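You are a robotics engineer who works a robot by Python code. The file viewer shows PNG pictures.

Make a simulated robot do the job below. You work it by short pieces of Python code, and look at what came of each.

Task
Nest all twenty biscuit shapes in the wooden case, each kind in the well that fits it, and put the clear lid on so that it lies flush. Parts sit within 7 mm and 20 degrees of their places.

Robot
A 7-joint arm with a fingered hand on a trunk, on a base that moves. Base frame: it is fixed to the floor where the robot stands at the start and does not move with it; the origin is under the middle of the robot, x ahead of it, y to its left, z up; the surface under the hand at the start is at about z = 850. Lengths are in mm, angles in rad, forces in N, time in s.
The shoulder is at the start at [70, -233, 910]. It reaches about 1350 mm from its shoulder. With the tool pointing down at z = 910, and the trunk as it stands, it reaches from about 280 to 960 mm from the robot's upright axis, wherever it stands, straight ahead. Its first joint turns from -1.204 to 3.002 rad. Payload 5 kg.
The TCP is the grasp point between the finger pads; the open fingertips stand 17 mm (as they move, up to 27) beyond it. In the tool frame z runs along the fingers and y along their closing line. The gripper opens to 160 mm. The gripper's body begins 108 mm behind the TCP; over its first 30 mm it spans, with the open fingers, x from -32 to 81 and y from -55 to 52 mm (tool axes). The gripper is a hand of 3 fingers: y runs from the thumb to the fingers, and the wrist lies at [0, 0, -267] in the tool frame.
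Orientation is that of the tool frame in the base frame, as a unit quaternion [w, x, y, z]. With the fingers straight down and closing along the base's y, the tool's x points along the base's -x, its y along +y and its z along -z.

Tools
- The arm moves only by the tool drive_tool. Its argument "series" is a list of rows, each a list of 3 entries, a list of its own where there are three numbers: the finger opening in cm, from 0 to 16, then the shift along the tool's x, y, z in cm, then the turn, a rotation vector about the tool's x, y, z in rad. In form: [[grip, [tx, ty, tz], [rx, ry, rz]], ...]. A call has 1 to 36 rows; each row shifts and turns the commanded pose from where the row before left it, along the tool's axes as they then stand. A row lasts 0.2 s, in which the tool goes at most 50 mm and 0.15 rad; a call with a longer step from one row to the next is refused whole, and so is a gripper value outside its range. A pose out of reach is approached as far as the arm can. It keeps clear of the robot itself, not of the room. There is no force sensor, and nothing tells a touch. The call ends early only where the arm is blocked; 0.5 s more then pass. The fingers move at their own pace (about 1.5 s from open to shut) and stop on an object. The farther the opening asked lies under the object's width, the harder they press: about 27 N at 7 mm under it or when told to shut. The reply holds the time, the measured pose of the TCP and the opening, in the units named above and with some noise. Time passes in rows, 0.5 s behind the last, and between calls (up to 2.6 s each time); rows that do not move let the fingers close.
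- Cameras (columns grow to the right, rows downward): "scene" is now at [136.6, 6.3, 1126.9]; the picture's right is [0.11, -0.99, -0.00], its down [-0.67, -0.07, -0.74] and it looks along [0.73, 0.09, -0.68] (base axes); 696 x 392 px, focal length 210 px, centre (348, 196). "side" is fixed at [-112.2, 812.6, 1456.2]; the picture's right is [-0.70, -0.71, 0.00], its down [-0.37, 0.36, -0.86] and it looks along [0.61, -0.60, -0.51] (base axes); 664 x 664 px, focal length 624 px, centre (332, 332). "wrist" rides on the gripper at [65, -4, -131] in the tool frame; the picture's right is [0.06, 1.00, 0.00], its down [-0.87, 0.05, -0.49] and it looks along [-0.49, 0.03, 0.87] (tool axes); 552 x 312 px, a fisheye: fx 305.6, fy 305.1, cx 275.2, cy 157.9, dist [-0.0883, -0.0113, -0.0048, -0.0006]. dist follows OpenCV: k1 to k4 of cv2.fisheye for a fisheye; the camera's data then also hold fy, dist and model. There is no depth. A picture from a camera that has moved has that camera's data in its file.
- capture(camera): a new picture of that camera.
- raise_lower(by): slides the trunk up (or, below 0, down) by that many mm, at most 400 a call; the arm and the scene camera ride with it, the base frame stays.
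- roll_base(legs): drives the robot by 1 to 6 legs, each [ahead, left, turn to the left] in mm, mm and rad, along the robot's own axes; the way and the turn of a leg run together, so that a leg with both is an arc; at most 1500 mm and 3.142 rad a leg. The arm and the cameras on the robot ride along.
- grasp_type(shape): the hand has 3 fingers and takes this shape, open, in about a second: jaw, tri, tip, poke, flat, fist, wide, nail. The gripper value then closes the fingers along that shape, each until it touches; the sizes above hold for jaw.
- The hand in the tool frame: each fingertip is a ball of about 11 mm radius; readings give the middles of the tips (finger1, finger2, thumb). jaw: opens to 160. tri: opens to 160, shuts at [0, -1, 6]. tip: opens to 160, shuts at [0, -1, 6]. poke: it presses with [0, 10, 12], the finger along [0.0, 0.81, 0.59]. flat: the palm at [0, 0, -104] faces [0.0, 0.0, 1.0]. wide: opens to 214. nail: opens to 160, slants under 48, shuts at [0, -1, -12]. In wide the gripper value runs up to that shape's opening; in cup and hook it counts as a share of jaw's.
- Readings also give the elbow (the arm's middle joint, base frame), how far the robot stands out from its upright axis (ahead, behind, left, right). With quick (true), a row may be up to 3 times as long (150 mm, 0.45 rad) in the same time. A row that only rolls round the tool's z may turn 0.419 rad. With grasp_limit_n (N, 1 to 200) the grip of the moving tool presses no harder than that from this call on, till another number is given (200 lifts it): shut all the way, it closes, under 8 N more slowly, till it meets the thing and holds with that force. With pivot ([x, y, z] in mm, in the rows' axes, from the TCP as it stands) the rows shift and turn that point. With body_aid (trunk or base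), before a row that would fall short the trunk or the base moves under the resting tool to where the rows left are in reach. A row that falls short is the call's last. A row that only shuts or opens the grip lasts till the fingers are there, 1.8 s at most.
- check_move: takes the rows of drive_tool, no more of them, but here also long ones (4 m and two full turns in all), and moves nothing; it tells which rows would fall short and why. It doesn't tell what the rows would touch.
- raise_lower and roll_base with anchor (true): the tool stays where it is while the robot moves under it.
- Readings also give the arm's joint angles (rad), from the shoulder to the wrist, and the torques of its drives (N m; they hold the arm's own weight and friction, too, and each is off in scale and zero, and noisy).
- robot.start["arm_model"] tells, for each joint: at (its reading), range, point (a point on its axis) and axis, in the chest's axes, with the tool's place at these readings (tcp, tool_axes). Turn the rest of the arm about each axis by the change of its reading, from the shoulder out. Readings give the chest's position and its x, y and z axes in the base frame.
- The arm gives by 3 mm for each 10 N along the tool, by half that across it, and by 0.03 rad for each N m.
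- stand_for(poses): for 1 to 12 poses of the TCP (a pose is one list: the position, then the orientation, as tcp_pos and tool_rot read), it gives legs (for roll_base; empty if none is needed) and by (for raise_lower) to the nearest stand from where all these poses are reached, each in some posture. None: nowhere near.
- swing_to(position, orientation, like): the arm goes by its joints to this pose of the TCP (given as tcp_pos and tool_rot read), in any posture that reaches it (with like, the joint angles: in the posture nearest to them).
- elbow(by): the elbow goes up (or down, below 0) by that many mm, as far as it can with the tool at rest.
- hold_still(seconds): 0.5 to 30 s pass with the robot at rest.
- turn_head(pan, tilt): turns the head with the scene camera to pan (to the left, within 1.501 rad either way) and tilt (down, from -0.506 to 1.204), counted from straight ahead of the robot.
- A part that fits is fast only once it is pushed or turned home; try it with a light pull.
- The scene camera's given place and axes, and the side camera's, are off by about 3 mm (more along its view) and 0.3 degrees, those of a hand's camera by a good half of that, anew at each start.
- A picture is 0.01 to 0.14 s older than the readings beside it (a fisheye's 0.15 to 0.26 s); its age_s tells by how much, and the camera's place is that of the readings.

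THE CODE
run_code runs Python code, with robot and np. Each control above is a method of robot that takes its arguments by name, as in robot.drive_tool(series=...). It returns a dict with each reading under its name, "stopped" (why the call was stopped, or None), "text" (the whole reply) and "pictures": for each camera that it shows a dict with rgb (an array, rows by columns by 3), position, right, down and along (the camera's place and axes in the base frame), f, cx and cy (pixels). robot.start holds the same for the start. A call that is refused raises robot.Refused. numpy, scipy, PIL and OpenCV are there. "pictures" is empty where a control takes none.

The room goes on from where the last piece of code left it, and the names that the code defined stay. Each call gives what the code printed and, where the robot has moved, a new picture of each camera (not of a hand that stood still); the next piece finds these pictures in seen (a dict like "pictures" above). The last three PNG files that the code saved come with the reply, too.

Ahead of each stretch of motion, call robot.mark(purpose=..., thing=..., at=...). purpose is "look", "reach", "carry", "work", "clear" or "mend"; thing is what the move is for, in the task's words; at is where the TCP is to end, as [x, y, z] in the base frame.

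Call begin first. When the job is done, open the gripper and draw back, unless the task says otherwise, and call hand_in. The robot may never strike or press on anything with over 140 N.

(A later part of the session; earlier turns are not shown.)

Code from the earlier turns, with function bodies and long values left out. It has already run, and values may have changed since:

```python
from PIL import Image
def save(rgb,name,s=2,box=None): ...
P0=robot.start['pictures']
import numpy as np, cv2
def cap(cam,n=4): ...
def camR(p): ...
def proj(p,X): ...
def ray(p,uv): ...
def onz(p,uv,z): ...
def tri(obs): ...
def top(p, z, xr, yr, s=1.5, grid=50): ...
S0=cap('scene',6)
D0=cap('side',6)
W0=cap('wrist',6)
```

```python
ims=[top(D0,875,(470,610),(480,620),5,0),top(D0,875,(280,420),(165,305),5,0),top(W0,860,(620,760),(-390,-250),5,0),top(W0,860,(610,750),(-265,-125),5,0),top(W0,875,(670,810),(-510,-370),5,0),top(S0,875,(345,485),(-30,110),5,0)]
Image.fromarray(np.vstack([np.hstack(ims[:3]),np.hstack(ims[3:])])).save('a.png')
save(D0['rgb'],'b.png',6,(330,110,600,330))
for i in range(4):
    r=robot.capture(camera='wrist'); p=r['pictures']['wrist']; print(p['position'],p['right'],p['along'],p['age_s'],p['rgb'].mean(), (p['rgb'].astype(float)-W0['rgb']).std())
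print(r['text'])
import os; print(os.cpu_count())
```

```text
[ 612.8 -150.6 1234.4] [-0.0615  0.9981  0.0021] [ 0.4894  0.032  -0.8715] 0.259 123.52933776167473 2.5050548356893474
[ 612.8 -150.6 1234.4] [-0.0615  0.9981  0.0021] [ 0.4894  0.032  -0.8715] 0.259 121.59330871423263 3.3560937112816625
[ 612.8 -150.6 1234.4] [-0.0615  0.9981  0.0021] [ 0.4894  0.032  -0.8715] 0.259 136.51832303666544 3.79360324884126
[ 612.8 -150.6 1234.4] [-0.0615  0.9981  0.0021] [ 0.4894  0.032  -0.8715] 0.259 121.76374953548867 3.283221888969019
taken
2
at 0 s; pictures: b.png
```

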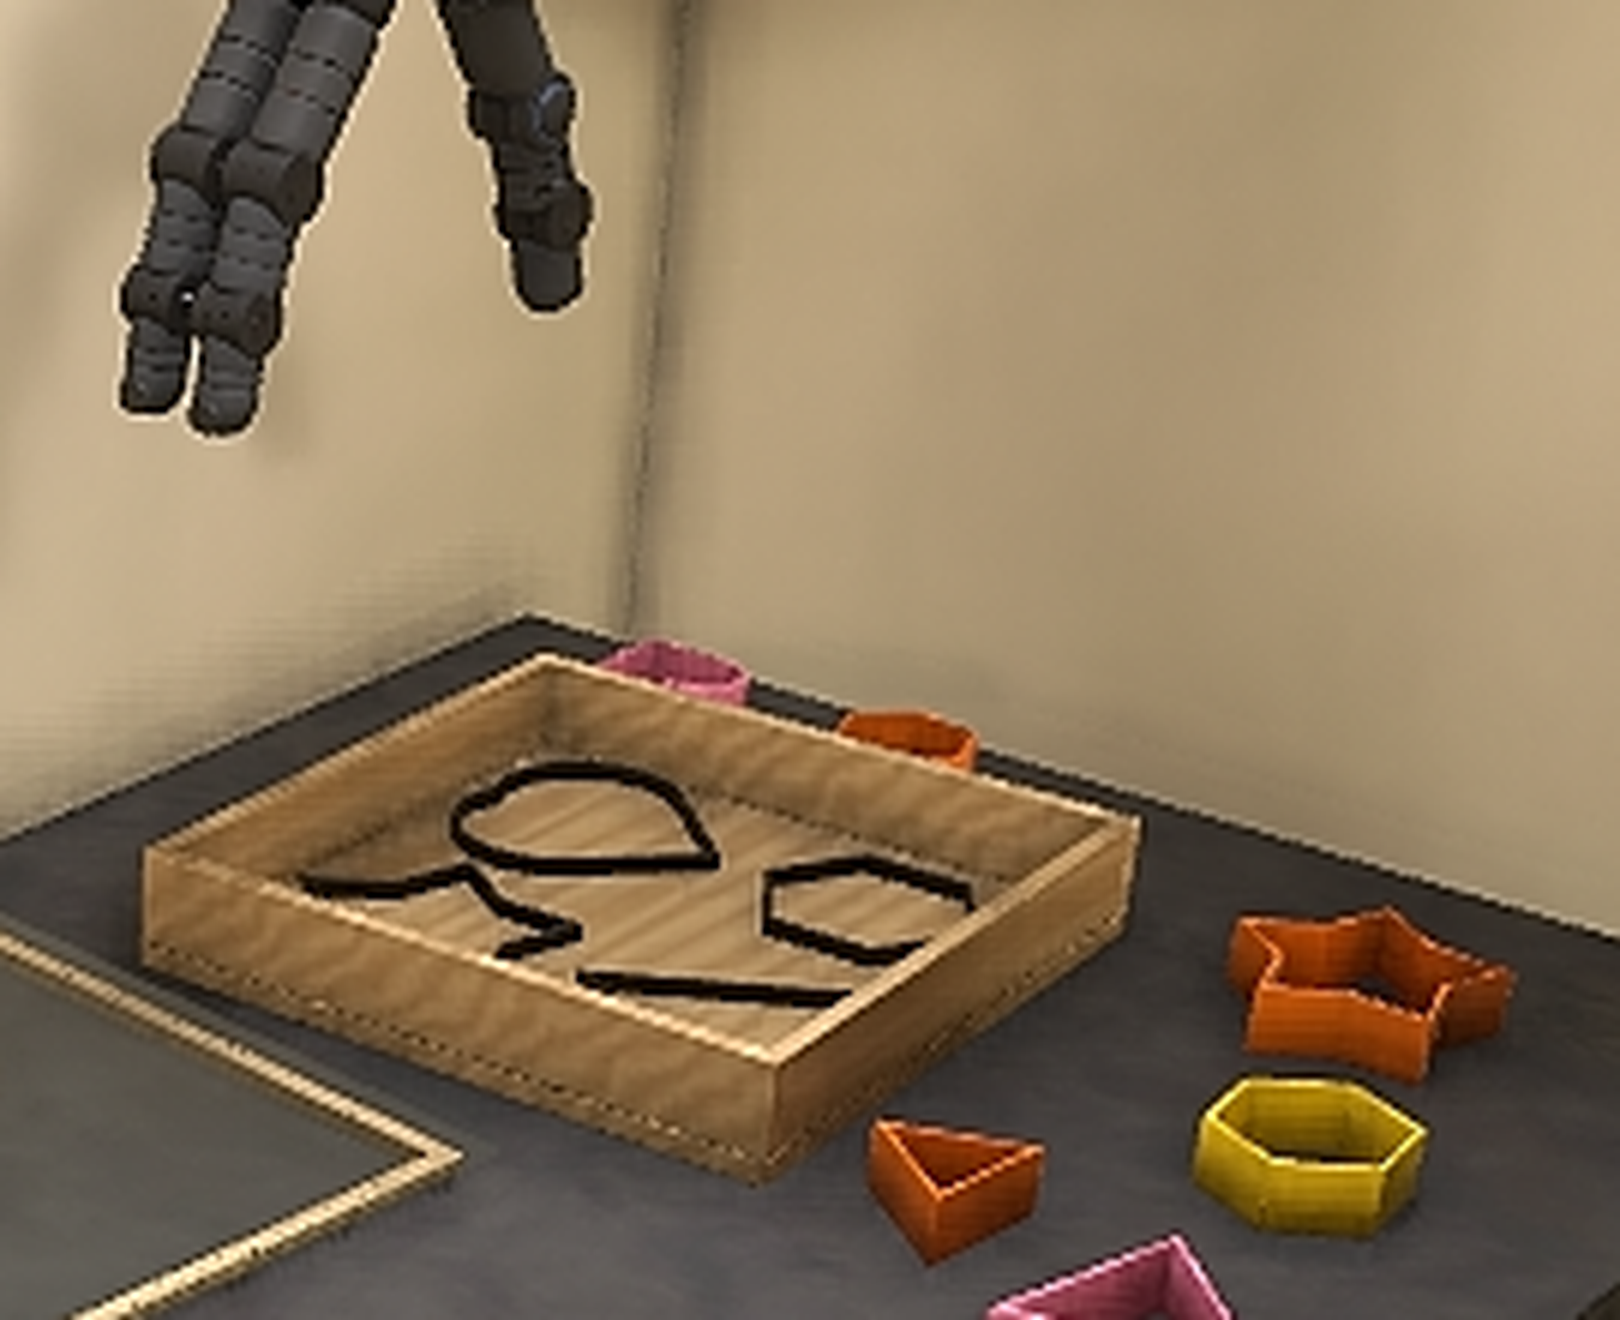

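View /workdir/runs/start0/a.png

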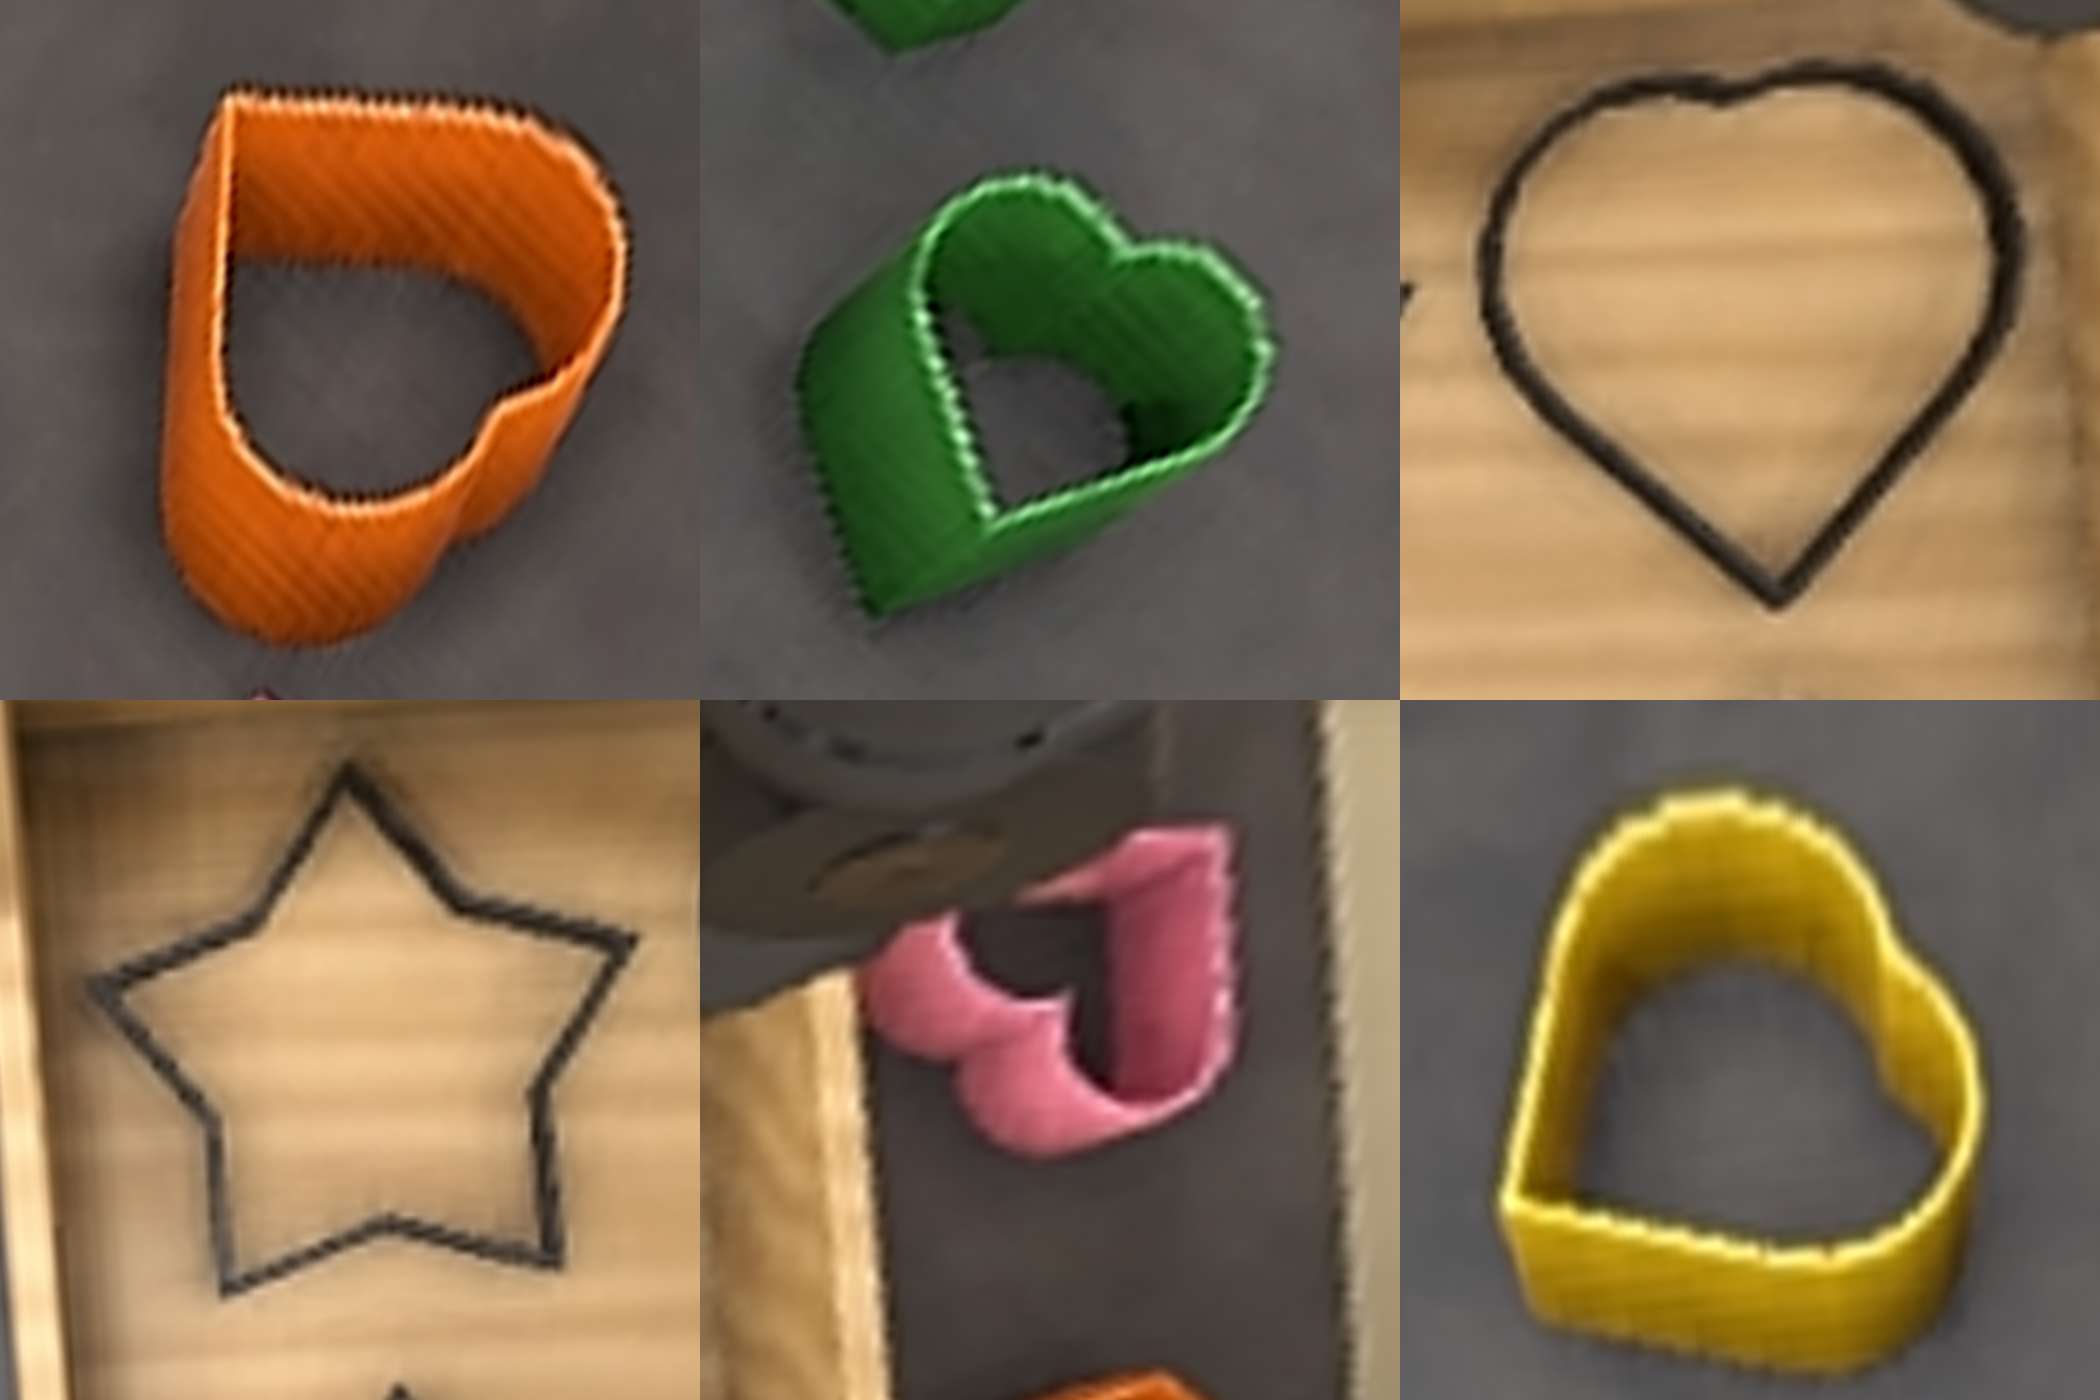

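```python
src = r'''
import numpy as np, cv2
from scipy.spatial.transform import Rotation as Rot
from scipy.optimize import least_squares
from scipy.ndimage import map_coordinates, gaussian_filter
G=dict(t=1.8,h=25.0,sa=np.radians(34.5),ha=np.radians(44),hc=14.0)
def outline(kind,d,g=None):
    g=g or G
    if kind in('hex','tri'):
        n=6 if kind=='hex' else 3; a=np.arange(n)*2*np.pi/n; R=d/np.cos(np.pi/n)
        return np.stack([R*np.cos(a),R*np.sin(a)],1)
    if kind=='star':
        a=np.arange(10)*np.pi/5; R=np.where(np.arange(10)%2==0,d/np.sin(g['sa']),d/np.sin(g['sa']+np.pi/5))
        return np.stack([R*np.cos(a),R*np.sin(a)],1)
    if kind=='heart':
        al,c=g['ha'],g['hc']; x0=-6.0
        tip=[x0+(d+c*np.cos(al))/np.sin(al),0]
        a=np.linspace(np.pi/2-al,np.pi+np.arcsin(min(c/d,0.999)),17)
        up=np.stack([x0+d*np.cos(a),c+d*np.sin(a)],1)
        return np.vstack([[tip],up,(up[:-1]*[1,-1])[::-1]])
    if kind=='sq':
        return np.array([[d,d],[-d,d],[-d,-d],[d,-d]],float)
def Rz(a): return np.array([[np.cos(a),-np.sin(a),0],[np.sin(a),np.cos(a),0],[0,0,1]])
def pR(o):
    R=Rz(o['yaw'])
    if o.get('rx',0) or o.get('ry',0): R=Rot.from_rotvec([o.get('rx',0),o.get('ry',0),0]).as_matrix()@R
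    return R
def pT(o): return np.array([o['x'],o['y'],o['z']])
def inpoly(P,q):
    A=P;B=np.roll(P,-1,0); x=q[:,:1];y=q[:,1:2]
    c=((A[:,1]>y)!=(B[:,1]>y))&(x<(B[:,0]-A[:,0])*(y-A[:,1])/(B[:,1]-A[:,1]+1e-12)+A[:,0])
    return c.sum(1)%2==1
def hit(o,C,D,g=None):
    g=g or G
    R=pR(o);c=(C-pT(o))@R;d=D@R;h=o.get('h',g['h'])
    Po=outline(o['kind'],o['d'],g);Pi=outline(o['kind'],o['d']-o.get('t',g['t']),g)
    A=np.vstack([Po,Pi]);E=np.vstack([np.roll(Po,-1,0)-Po,np.roll(Pi,-1,0)-Pi])
    den=d[:,:1]*E[:,1]-d[:,1:2]*E[:,0]; den=np.where(abs(den)<1e-12,1e-12,den)
    W=A-c[:2]; t=(W[:,0]*E[:,1]-W[:,1]*E[:,0])/den; s=(W[:,0]*d[:,1:2]-W[:,1]*d[:,:1])/den
    z=c[2]+t*d[:,2:3]; t=np.where((s>=0)&(s<=1)&(z>=0)&(z<=h)&(t>0),t,np.inf).min(1)
    tt=(h-c[2])/d[:,2]; q=c[:2]+tt[:,None]*d[:,:2]
    m=inpoly(Po,q)&~inpoly(Pi,q)&(tt>0)
    return np.where(m,np.minimum(t,tt),t)
def hitballs(balls,C,D):
    t=np.full(len(D),np.inf)
    for b,r in balls:
        w=b-C; tc=D@w; m=(w@w-tc**2<r*r)&(tc>0); t=np.where(m,np.minimum(t,tc-r),t)
    return t
def samples(o,step=2.0,g=None,margin=1.5):
    P=outline(o['kind'],o['d'],g);L=np.linalg.norm(np.roll(P,-1,0)-P,axis=1);I=[];F=[]
    for i,l in enumerate(L):
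        m=margin if l>9 else 0
        n=max(1,int(round((l-2*m)/step))); F+=list((m+(np.arange(n)+.5)/n*(l-2*m))/l);I+=[i]*n
    I=np.array(I);F=np.array(F);n=len(I)
    return np.tile(I,4),np.tile(F,4),np.repeat(np.arange(4),n)  # loops: 0 outer top,1 inner top,2 outer bottom,3 inner bottom
def pts(o,S,g=None,df=0):
    g=g or G
    I,F,Lp=S;Po=outline(o['kind'],o['d'],g);Pi=outline(o['kind'],o['d']-o.get('t',g['t']),g);F=(F+df)[:,None];J=(I+1)%len(Po)
    xy=np.where((Lp%2==0)[:,None],Po[I]*(1-F)+Po[J]*F,Pi[I]*(1-F)+Pi[J]*F)
    return np.c_[xy,np.where(Lp<2,o.get('h',g['h']),0.)]@pR(o).T+pT(o)
'''
open('geo.py','w').write(src); exec(src)
def fixc(p):
    p=dict(p)
    if p.get('model')!='fisheye' and not p.get('fixed'): p['cx']-=.5;p['cy']-=.5;p['fixed']=True
    return p
S0=fixc(S0);D0=fixc(D0)
def mk(kind,k,col,x,y,vx,vy):
    d={'tri':10.5,'hex':17.6,'star':12,'heart':17.5}[kind]+4.2*k
    return dict(kind=kind,k=k,col=col,x=x,y=y,z=850.,yaw=np.arctan2(vy-y,vx-x),d=d)
def px(c,r): return 850-r/1.4,700-c/1.4
L=[('star',2,'green',(312,103),(342,62)),('tri',0,'blue',(299,229),(290,258)),('heart',2,'blue',(573,136),(538,192)),('heart',3,'orange',(222,420),(177,363)),
('hex',4,'pink',(402,381),(385,327)),('tri',4,'green',(581,373),(602,298)),('star',1,'pink',(195,572),(185,533)),('star',3,'blue',(477,570),(487,512)),('hex',0,'green',(650,555),(660,527)),
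('tri',2,'yellow',(206,713),(207,765)),('star',0,'yellow',(354,717),(354,688)),('hex',1,'blue',(488,716),(505,684)),('heart',1,'green',(660,700),(634,752)),('heart',4,'yellow',(930,595),(866,640)),
('tri',1,'orange',(1220,570),(1224,528)),('tri',3,'pink',(1161,703),(1225,683)),('hex',3,'yellow',(1368,670),(1417,665)),('star',4,'orange',(1545,595),(1617,580))]
O={}
for kind,k,col,c,v in L: O[kind+str(k)]=mk(kind,k,col,*px(*c),*px(*v))
O['hex2']=mk('hex',2,'orange',645,-455,615,-445);O['heart0']=mk('heart',0,'pink',757,-450,787,-473)
def edges(p,o,others=(),balls=(),sil=True,g=None,step=2.0):
    S=samples(o,step,g);X=pts(o,S,g);C=p['position'];V=X-C;dist=np.linalg.norm(V,axis=1);D=V/dist[:,None]
    uv=proj(p,X);tg=proj(p,pts(o,S,g,0.01))-uv;tg/=np.linalg.norm(tg,axis=1,keepdims=True)+1e-12;n=np.c_[tg[:,1],-tg[:,0]]
    H,W=p['rgb'].shape[:2]
    ok=(uv[:,0]>4)&(uv[:,0]<W-5)&(uv[:,1]>4)&(uv[:,1]<H-5)&(hit(o,C,D,g)>dist-0.3)
    hs={e:np.isfinite(hit(o,C,ray(p,uv+e*n),g)) for e in(-2,-.3,.3,2)}
    for e in(-2.,0,2.):
        De=ray(p,uv+e*n)
        for q in others: ok&=hit(q,C,De,g)>dist-0.3
        if len(balls): ok&=~np.isfinite(hitballs(balls,C,De))
    s1=hs[-.3]&~hs[.3]&~hs[2]; s2=hs[.3]&~hs[-.3]&~hs[-2]
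    n=np.where(s2[:,None],-n,n); issil=s1|s2
    thick=np.where(s2,hs[2],hs[-2])
    if sil: ok&=issil&thick
    return tuple(a[ok] for a in S),uv[ok],n[ok]
def chroma(p):
    if 'chr' not in p:
        im=np.asarray(p['rgb'],float); p['chr']=im.max(2)-im.min(2)
    return p['chr']
def search(im,uv,n,rng,sig=0.5):
    s=np.arange(-rng-1,rng+1.01,0.25);Q=uv[:,None]+s[None,:,None]*n[:,None]
    v=map_coordinates(im,[Q[...,1],Q[...,0]],order=1,mode='nearest')
    from scipy.ndimage import gaussian_filter1d
    gr=-gaussian_filter1d(v,sig*4,axis=1,order=1,mode='nearest')*4
    w=gr*np.exp(-.5*(s/(rng*1.0))**2); w[:,:3]=-1e9;w[:,-3:]=-1e9
    i=w.argmax(1);r=np.arange(len(i))
    for _ in range(3): i=np.clip(i+np.where(gr[r,i+1]>gr[r,i],1,np.where(gr[r,i-1]>gr[r,i],-1,0)),1,len(s)-2)
    a,b,c=gr[r,i-1],gr[r,i],gr[r,i+1]
    off=s[i]+np.clip(0.5*(a-c)/(a-2*b+c-1e-9),-1,1)*.25
    return uv+off[:,None]*n,b
def fit1(p,o,keys=('x','y','yaw'),rngs=(6,4,3,2,1.5),others=(),balls=()):
    o=dict(o)
    for rng in rngs:
        S,uv,n=edges(p,o,others,balls)
        if len(uv)<8: return o,None
        m,b=search(chroma(p),uv,n,rng);w=(b>5)*1.
        def f(v): return w*((proj(p,pts({**o,**dict(zip(keys,v))},S))-m)*n).sum(1)
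        r=least_squares(f,[o[k] for k in keys],loss='soft_l1',f_scale=.4,x_scale=[.02 if k in('yaw','rx','ry') else 1 for k in keys])
        o.update(zip(keys,r.x))
    return o,(len(uv),round(float(np.median(abs(r.fun))),2))
def draw(p,objs,s=2.5,box=None,loops=(0,2),others=()):
    H,W=p['rgb'].shape[:2];box=box or(0,0,W,H)
    im=cv2.resize(np.clip(p['rgb'],0,255).astype(np.uint8)[box[1]:box[3],box[0]:box[2]],None,fx=s,fy=s,interpolation=cv2.INTER_CUBIC)
    for o in objs:
        S,uv,n=edges(p,o,[q for q in list(objs)+list(others) if q is not o],sil=False,step=2.0)
        for u,l in zip(uv,S[2]):
            if l in loops: cv2.circle(im,tuple(np.round(((u-box[:2]+.5)*s-.5)*16).astype(int).tolist()),14,(255,255,255) if l<2 else(0,255,255),-1,cv2.LINE_AA,4)
    return im
OD={};OS={}
for n_,o in O.items():
    if n_ in('hex2','heart0'): continue
    a,e=fit1(D0,o,('x','y','yaw','d'),(3,2,2,1.5));OD[n_]=a
    b,e2=fit1(S0,{**a,'x':a['x']-7,'y':a['y']+3},('x','y','yaw'),(5,4,3,2,1.5));OS[n_]=b
    print(n_,np.round([a['x'],a['y'],np.degrees(a['yaw']),a['d']],1),e,np.round([b['x'],b['y'],np.degrees(b['yaw'])],1),e2)
Image.fromarray(draw(D0,list(OD.values()),3,(60,200,620,600))).save('a.png')
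Image.fromarray(draw(S0,list(OS.values()),2.7,(0,90,696,300))).save('b.png')
```

```text
star2 [774.4 477.5 -36.1  21.7] (112, 0.19) [766.6 477.9 -37. ] (127, 0.19)
tri0 [684.5 487.2 162.1  11.8] (57, 0.04) [680.8 489.3 159.8] (57, 0.1)
heart2 [750.3 292.  146.6  26.6] (168, 0.19) [740.9 294.2 147.5] (137, 0.17)
heart3 [550.6 540.8  41.   30.6] (252, 0.27) [549.4 547.3  41.7] (170, 0.13)
hex4 [575.6 413.5  18.7  34.7] (182, 0.21) [572.7 417.7  18. ] (133, 0.2)
tri4 [582.  285.8 -16.3  28.2] (214, 0.14) [576.2 290.6 -17.3] (182, 0.12)
star1 [439.4 561.4  15.   17.4] (115, 0.35) [439.  569.2  13.9] (69, 0.27)
star3 [442.4 360.1 -10.1  25.3] (172, 0.22) [439.1 366.6 -11.1] (137, 0.13)
hex0 [451.7 237.1 -13.3  18.9] (54, 0.12) [446.2 242.6 -15.5] (57, 0.22)
tri2 [ 338.5  552.9 -178.7   19.8] (160, 0.31) [ 338.2  563.4 -179.4] (99, 0.11)
star0 [334.8 448.6  -1.2  13.4] (71, 0.21) [333.3 457.   -2.3] (48, 0.24)
hex1 [337.2 350.9 -25.7  22.8] (112, 0.23) [333.9 358.9 -25.5] (72, 0.14)
heart1 [349.3 230.  153.4  22.5] (175, 0.25) [344.  236.3 154.3] (161, 0.25)
heart4 [422.5  37.6 124.1  34.3] (250, 0.19) [414.4  41.7 123.3] (267, 0.15)
tri1 [ 440.9 -169.3   -5.    15.8] (78, 0.06) [ 429.5 -164.2   -5.6] (93, 0.1)
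tri3 [ 345.6 -128.2  -71.9   24. ] (149, 0.14) [ 335.7 -123.6  -72.7] (202, 0.31)
hex3 [ 369.3 -274.3  -83.5   30.9] (117, 0.14) [ 355.8 -268.6  -84.1] (155, 0.38)
star4 [ 419.3 -402.9  -72.9   29.4] (163, 0.15) [ 403.9 -395.1  -72.4] (201, 0.29)
at 0 s; pictures: a.png, b.png
```

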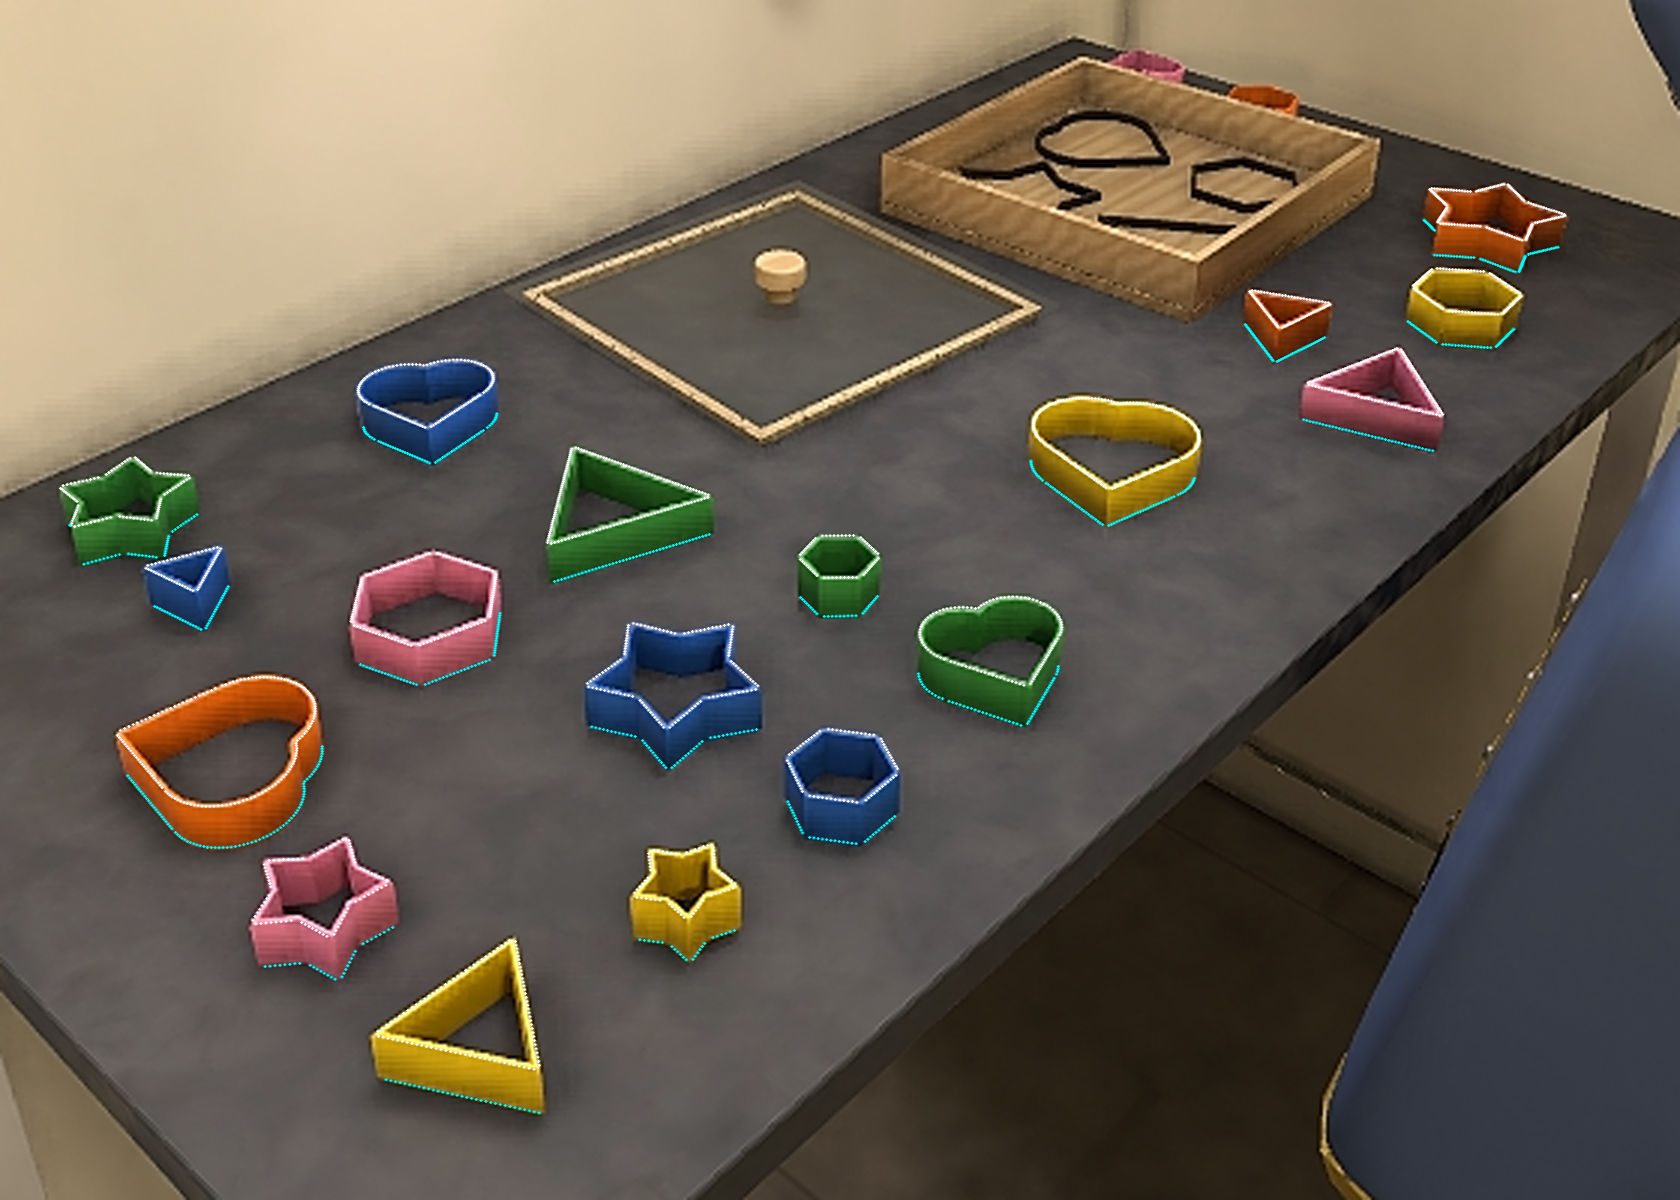

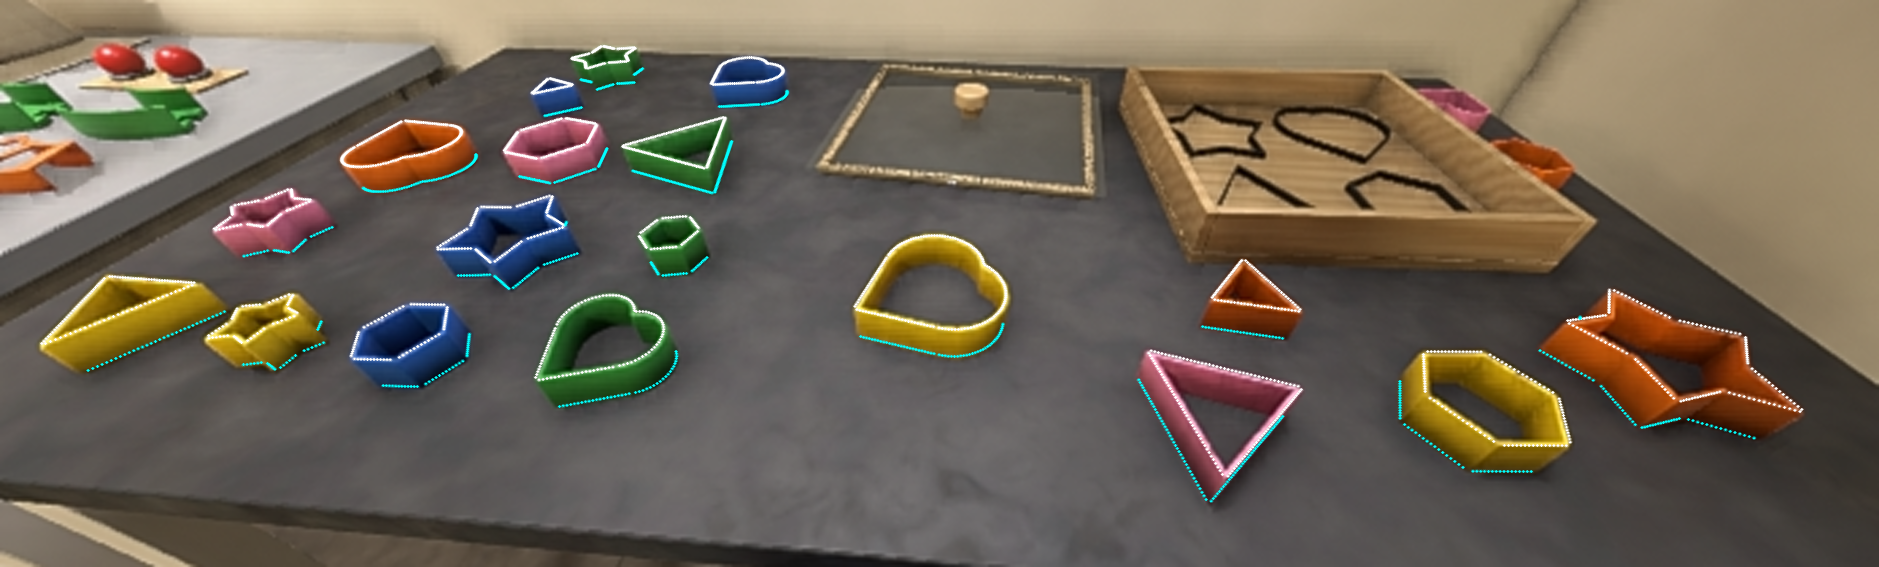

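```python
def adj(p,v):
    # v: 3 shifts, 3 rotations, in camera axes
    q=dict(p);R=camR(p);q['position']=p['position']+np.asarray(v[:3])@R
    R2=Rot.from_rotvec(v[3:6]).as_matrix().T@R;q['right'],q['down'],q['along']=R2;return q
for p in(S0,D0,W0): chroma(p)
names=list(O);
cur={n:dict(OD.get(n,O[n])) for n in names}
for n in('hex2','heart0'):
    cur[n]['d']={'hex2':26.8,'heart0':18.5}[n]
    cur[n],e=fit1(W0,cur[n]);print(n,cur[n],e)
kinds=['tri','hex','star','heart']
v0=np.r_[np.zeros(18),850,25,1.8,np.radians(34.5),np.radians(44),14,11.8,18.8,13.4,18.5,4.0,np.ravel([[cur[n]['x'],cur[n]['y'],cur[n]['yaw']] for n in names])]
def unpack(v):
    cams=[adj(p,v[6*i:6*i+6]) for i,p in enumerate((D0,S0,W0))]
    g=dict(h=v[19],t=v[20],sa=v[21],ha=v[22],hc=v[23])
    ob={n:{**cur[n],'z':v[18],'d':v[24+kinds.index(cur[n]['kind'])]+v[28]*cur[n]['k'],'x':v[29+3*i],'y':v[30+3*i],'yaw':v[31+3*i]} for i,n in enumerate(names)}
    return cams,g,ob
v=v0.copy()
OW={}
for n in('hex2','heart0','heart2','tri4','hex4'):
    OW[n],e=fit1(W0,cur[n]);print(n,np.round([OW[n]['x'],OW[n]['y'],np.degrees(OW[n]['yaw'])],1),e)
sig=np.r_[[3,3,5,.005,.005,.005]*2,[1.7,1.7,3,.004,.004,.004]]
for it in range(3):
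    cams,g,ob=unpack(v);M=[]
    for ci,(p,ini) in enumerate(zip(cams,(OD,OS,OW))):
        for n in ini:
            pp,oo=((D0,S0,W0)[ci],ini[n]) if it==0 else (p,ob[n])
            S,uv,nn=edges(pp,oo,g=G if it==0 else g,step=3)
            if len(uv)<5: continue
            m,b=search(chroma(pp),uv,nn,1.5);k=b>8
            M.append((ci,n,tuple(a[k] for a in S),m[k],nn[k]))
    def f(v):
        cams,g,ob=unpack(v)
        return np.r_[np.concatenate([((proj(cams[ci],pts(ob[n],S,g))-m)*nn).sum(1) for ci,n,S,m,nn in M]),v[:18]/sig*.8,(v[18]-850)/5*.8]
    r=least_squares(f,v,loss='soft_l1',f_scale=.5,x_scale='jac',max_nfev=15);v=r.x
    print(it,np.median(abs(r.fun)),np.round(v[:18]/sig,1),np.round(v[18:29],3))
cams,g,ob=unpack(v);vBA=v.copy()
for n in names: print(n,np.round([ob[n]['x'],ob[n]['y'],np.degrees(ob[n]['yaw'])],1))
Image.fromarray(draw(cams[2],[ob[n] for n in OW],3.3)).save('a.png')
```

```text
hex2 {'kind': 'hex', 'k': 2, 'col': 'orange', 'x': np.float64(645.1794327738316), 'y': np.float64(-458.710069418296), 'z': 850.0, 'yaw': np.float64(2.9812562501067985), 'd': 26.8} (147, 0.26)
heart0 {'kind': 'heart', 'k': 0, 'col': 'pink', 'x': np.float64(759.3660493477602), 'y': np.float64(-452.5003460532536), 'z': 850.0, 'yaw': np.float64(-0.7834098782404951), 'd': 18.5} (176, 0.32)
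hex2 [ 645.2 -458.7  170.8] (147, 0.26)
heart0 [ 759.4 -452.5  -44.9] (176, 0.32)
heart2 [734.9 298.3 145.6] (168, 0.23)
tri4 [567.  291.9 -16.1] (218, 0.17)
hex4 [562.1 418.9  18.9] (95, 0.23)
0 0.15286947606198548 [ 0.   0.   0.1 -1.   1.3 -0.   0.5  1.2  0.2  0.9 -0.2 -1.4  0.3  0.3
 -0.3 -0.  -2.   0.1] [8.50555e+02 2.46050e+01 2.39500e+00 6.32000e-01 7.79000e-01 1.47700e+01
 1.18300e+01 1.87160e+01 1.39810e+01 1.80650e+01 3.97400e+00]
1 0.15206301078737877 [-0.  -0.   0.1 -0.9  1.3 -0.   0.6  1.2  0.2  1.  -0.3 -1.4  0.3  0.3
 -0.3 -0.2 -2.2  0.1] [8.5049e+02 2.4508e+01 2.5190e+00 6.3300e-01 7.8000e-01 1.4842e+01
 1.1872e+01 1.8756e+01 1.4107e+01 1.8092e+01 3.9780e+00]
2 0.1523206451226027 [-0.  -0.   0.1 -0.9  1.3 -0.   0.6  1.2  0.2  1.  -0.3 -1.4  0.3  0.3
 -0.3 -0.2 -2.1  0.1] [8.5052e+02 2.4506e+01 2.5170e+00 6.3300e-01 7.8000e-01 1.4837e+01
 1.1870e+01 1.8754e+01 1.4110e+01 1.8096e+01 3.9790e+00]
star2 [760.6 476.2 -36.3]
tri0 [672.7 485.9 161.8]
heart2 [736.1 292.8 146.4]
heart3 [540.9 539.5  41.1]
hex4 [565.  413.1  18.6]
tri4 [570.2 287.1 -16.5]
star1 [431.5 560.1  14.4]
star3 [433.2 360.5 -10.3]
hex0 [441.4 238.5 -14.3]
tri2 [ 331.5  552.1 -179. ]
star0 [327.1 448.1  -2.3]
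hex1 [329.  351.7 -25.7]
heart1 [340.2 231.4 153.9]
heart4 [411.8  40.  124. ]
tri1 [ 428.6 -164.6   -5.1]
tri3 [ 334.7 -124.3  -72.3]
hex3 [ 356.3 -268.9  -84. ]
star4 [ 405.3 -395.8  -72.5]
hex2 [ 644.4 -463.4  170.7]
heart0 [ 759.2 -457.3  -43.7]
at 0 s; pictures: a.png
```

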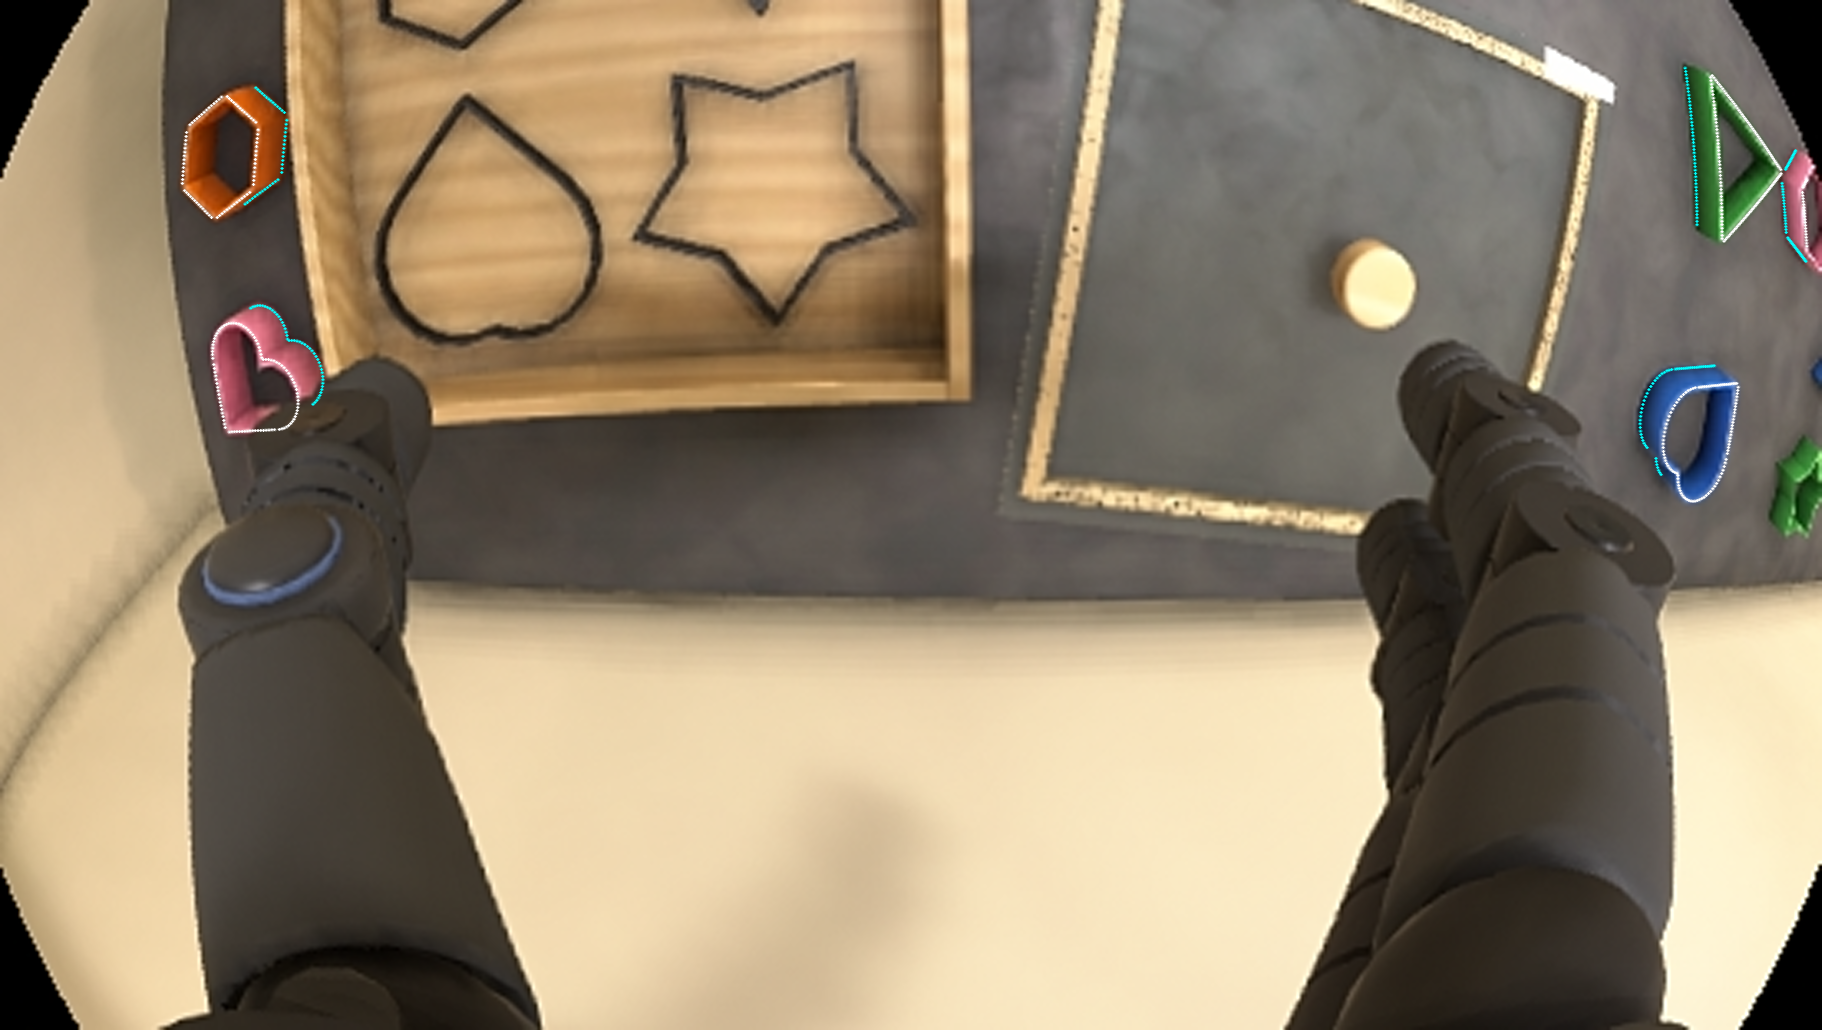

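```python
Dc,Sc,Wc=cams
G.update(h=24.5,t=2.2,sa=np.radians(36),ha=np.radians(45),hc=14.8)
O={n:dict(o) for n,o in ob.items()}
sd=lambda X,Y:(Dc,np.array([330+X/6-.5,110+Y/6-.5]))
sc=lambda X,Y:(Sc,np.array([X/2.5-.5,Y/2.5-.5]))
wr=lambda X,Y:(Wc,np.array([X/3-.5,Y/3-.5]))
s2=lambda X,Y:(Dc,np.array([40+X/2.5-.5,180+Y/2.5-.5]))
for nm,obs in dict(FL=[sd(142,850),sc(1044,288),wr(882,363)],FR=[sd(547,652),sc(1292,290)],NR=[sd(1140,818),sc(1477,428)],NL=[sd(778,1065),sc(1117,420)],NLb=[sd(765,1185),sc(1101,467)],
   knob=[s2(700,268),sc(899,309),wr(1254,261)],lidFR=[s2(716,208),sc(1012,296),wr(929,452)],lidNL=[s2(685,418),sc(757,382),wr(1455,84)],lidNR=[s2(918,308),sc(1013,405)],lidFL=[s2(485,296),sc(819,285)],
   heartTip=[sd(716,858),sc(1270,372),wr(424,90)],hexTip=[sd(768,878),sc(1281,386),wr(419,41)],triTip=[sd(582,975),sc(1146,380),wr(692,10)]).items():
    X,e=tri(obs);print(nm,X.round(1),e)
Image.fromarray(np.hstack([top(Dc,860,(440,780),(-420,-90),2.8),top(Sc,860,(440,780),(-420,-90),2.8)])).save('a.png')
save(D0['rgb'],'b.png',9,(225,250,420,360))
save(S0['rgb'],'c.png',12,(295,105,425,175))
```

```text
FL [ 751.7 -121.7  893.2] [array([-0.2,  0.3]), array([ 0.2, -0.3]), array([-0. , -0.3])]
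FR [ 778.5 -397.8  891.3] [array([ 0.1, -0.7]), array([-0.5,  0.6])]
NR [ 505.  -403.7  897. ] [array([-0.,  0.]), array([ 0., -0.])]
NL [ 483.8 -141.6  896.2] [array([-0. , -0.2]), array([-0.1,  0.2])]
NLb [ 484.2 -143.2  850.3] [array([-0. , -0.1]), array([-0. ,  0.1])]
knob [692.7  38.5 884.7] [array([-0. ,  0.2]), array([ 0.2, -0.1]), array([0.3, 0.1])]
lidFR [809.4 -94.3 857.7] [array([-0.1, -0.7]), array([-0.6,  0.3]), array([-0.9, -0.5])]
lidNL [574.3 169.4 855.1] [array([-0.5,  0.1]), array([-0.2, -0.4]), array([-0.7, -0.8])]
lidNR [561.  -78.1 855.2] [array([-0., -0.]), array([-0.,  0.])]
lidFL [824.5 155.5 854.4] [array([-0. , -0.3]), array([-0.1,  0.2])]
heartTip [ 639.2 -329.2  862.2] [array([ 0.2, -0.2]), array([-1.1,  0.2]), array([-1. , -0.1])]
hexTip [ 615.9 -331.5  860.6] [array([ 0.4, -0.2]), array([-0.5,  0.2]), array([-0.1,  0.2])]
triTip [ 610.9 -206.9  862.1] [array([-0. ,  0.2]), array([-0.1, -0.2]), array([-0.3, -0.1])]
at 0 s; pictures: a.png, b.png, c.png
```

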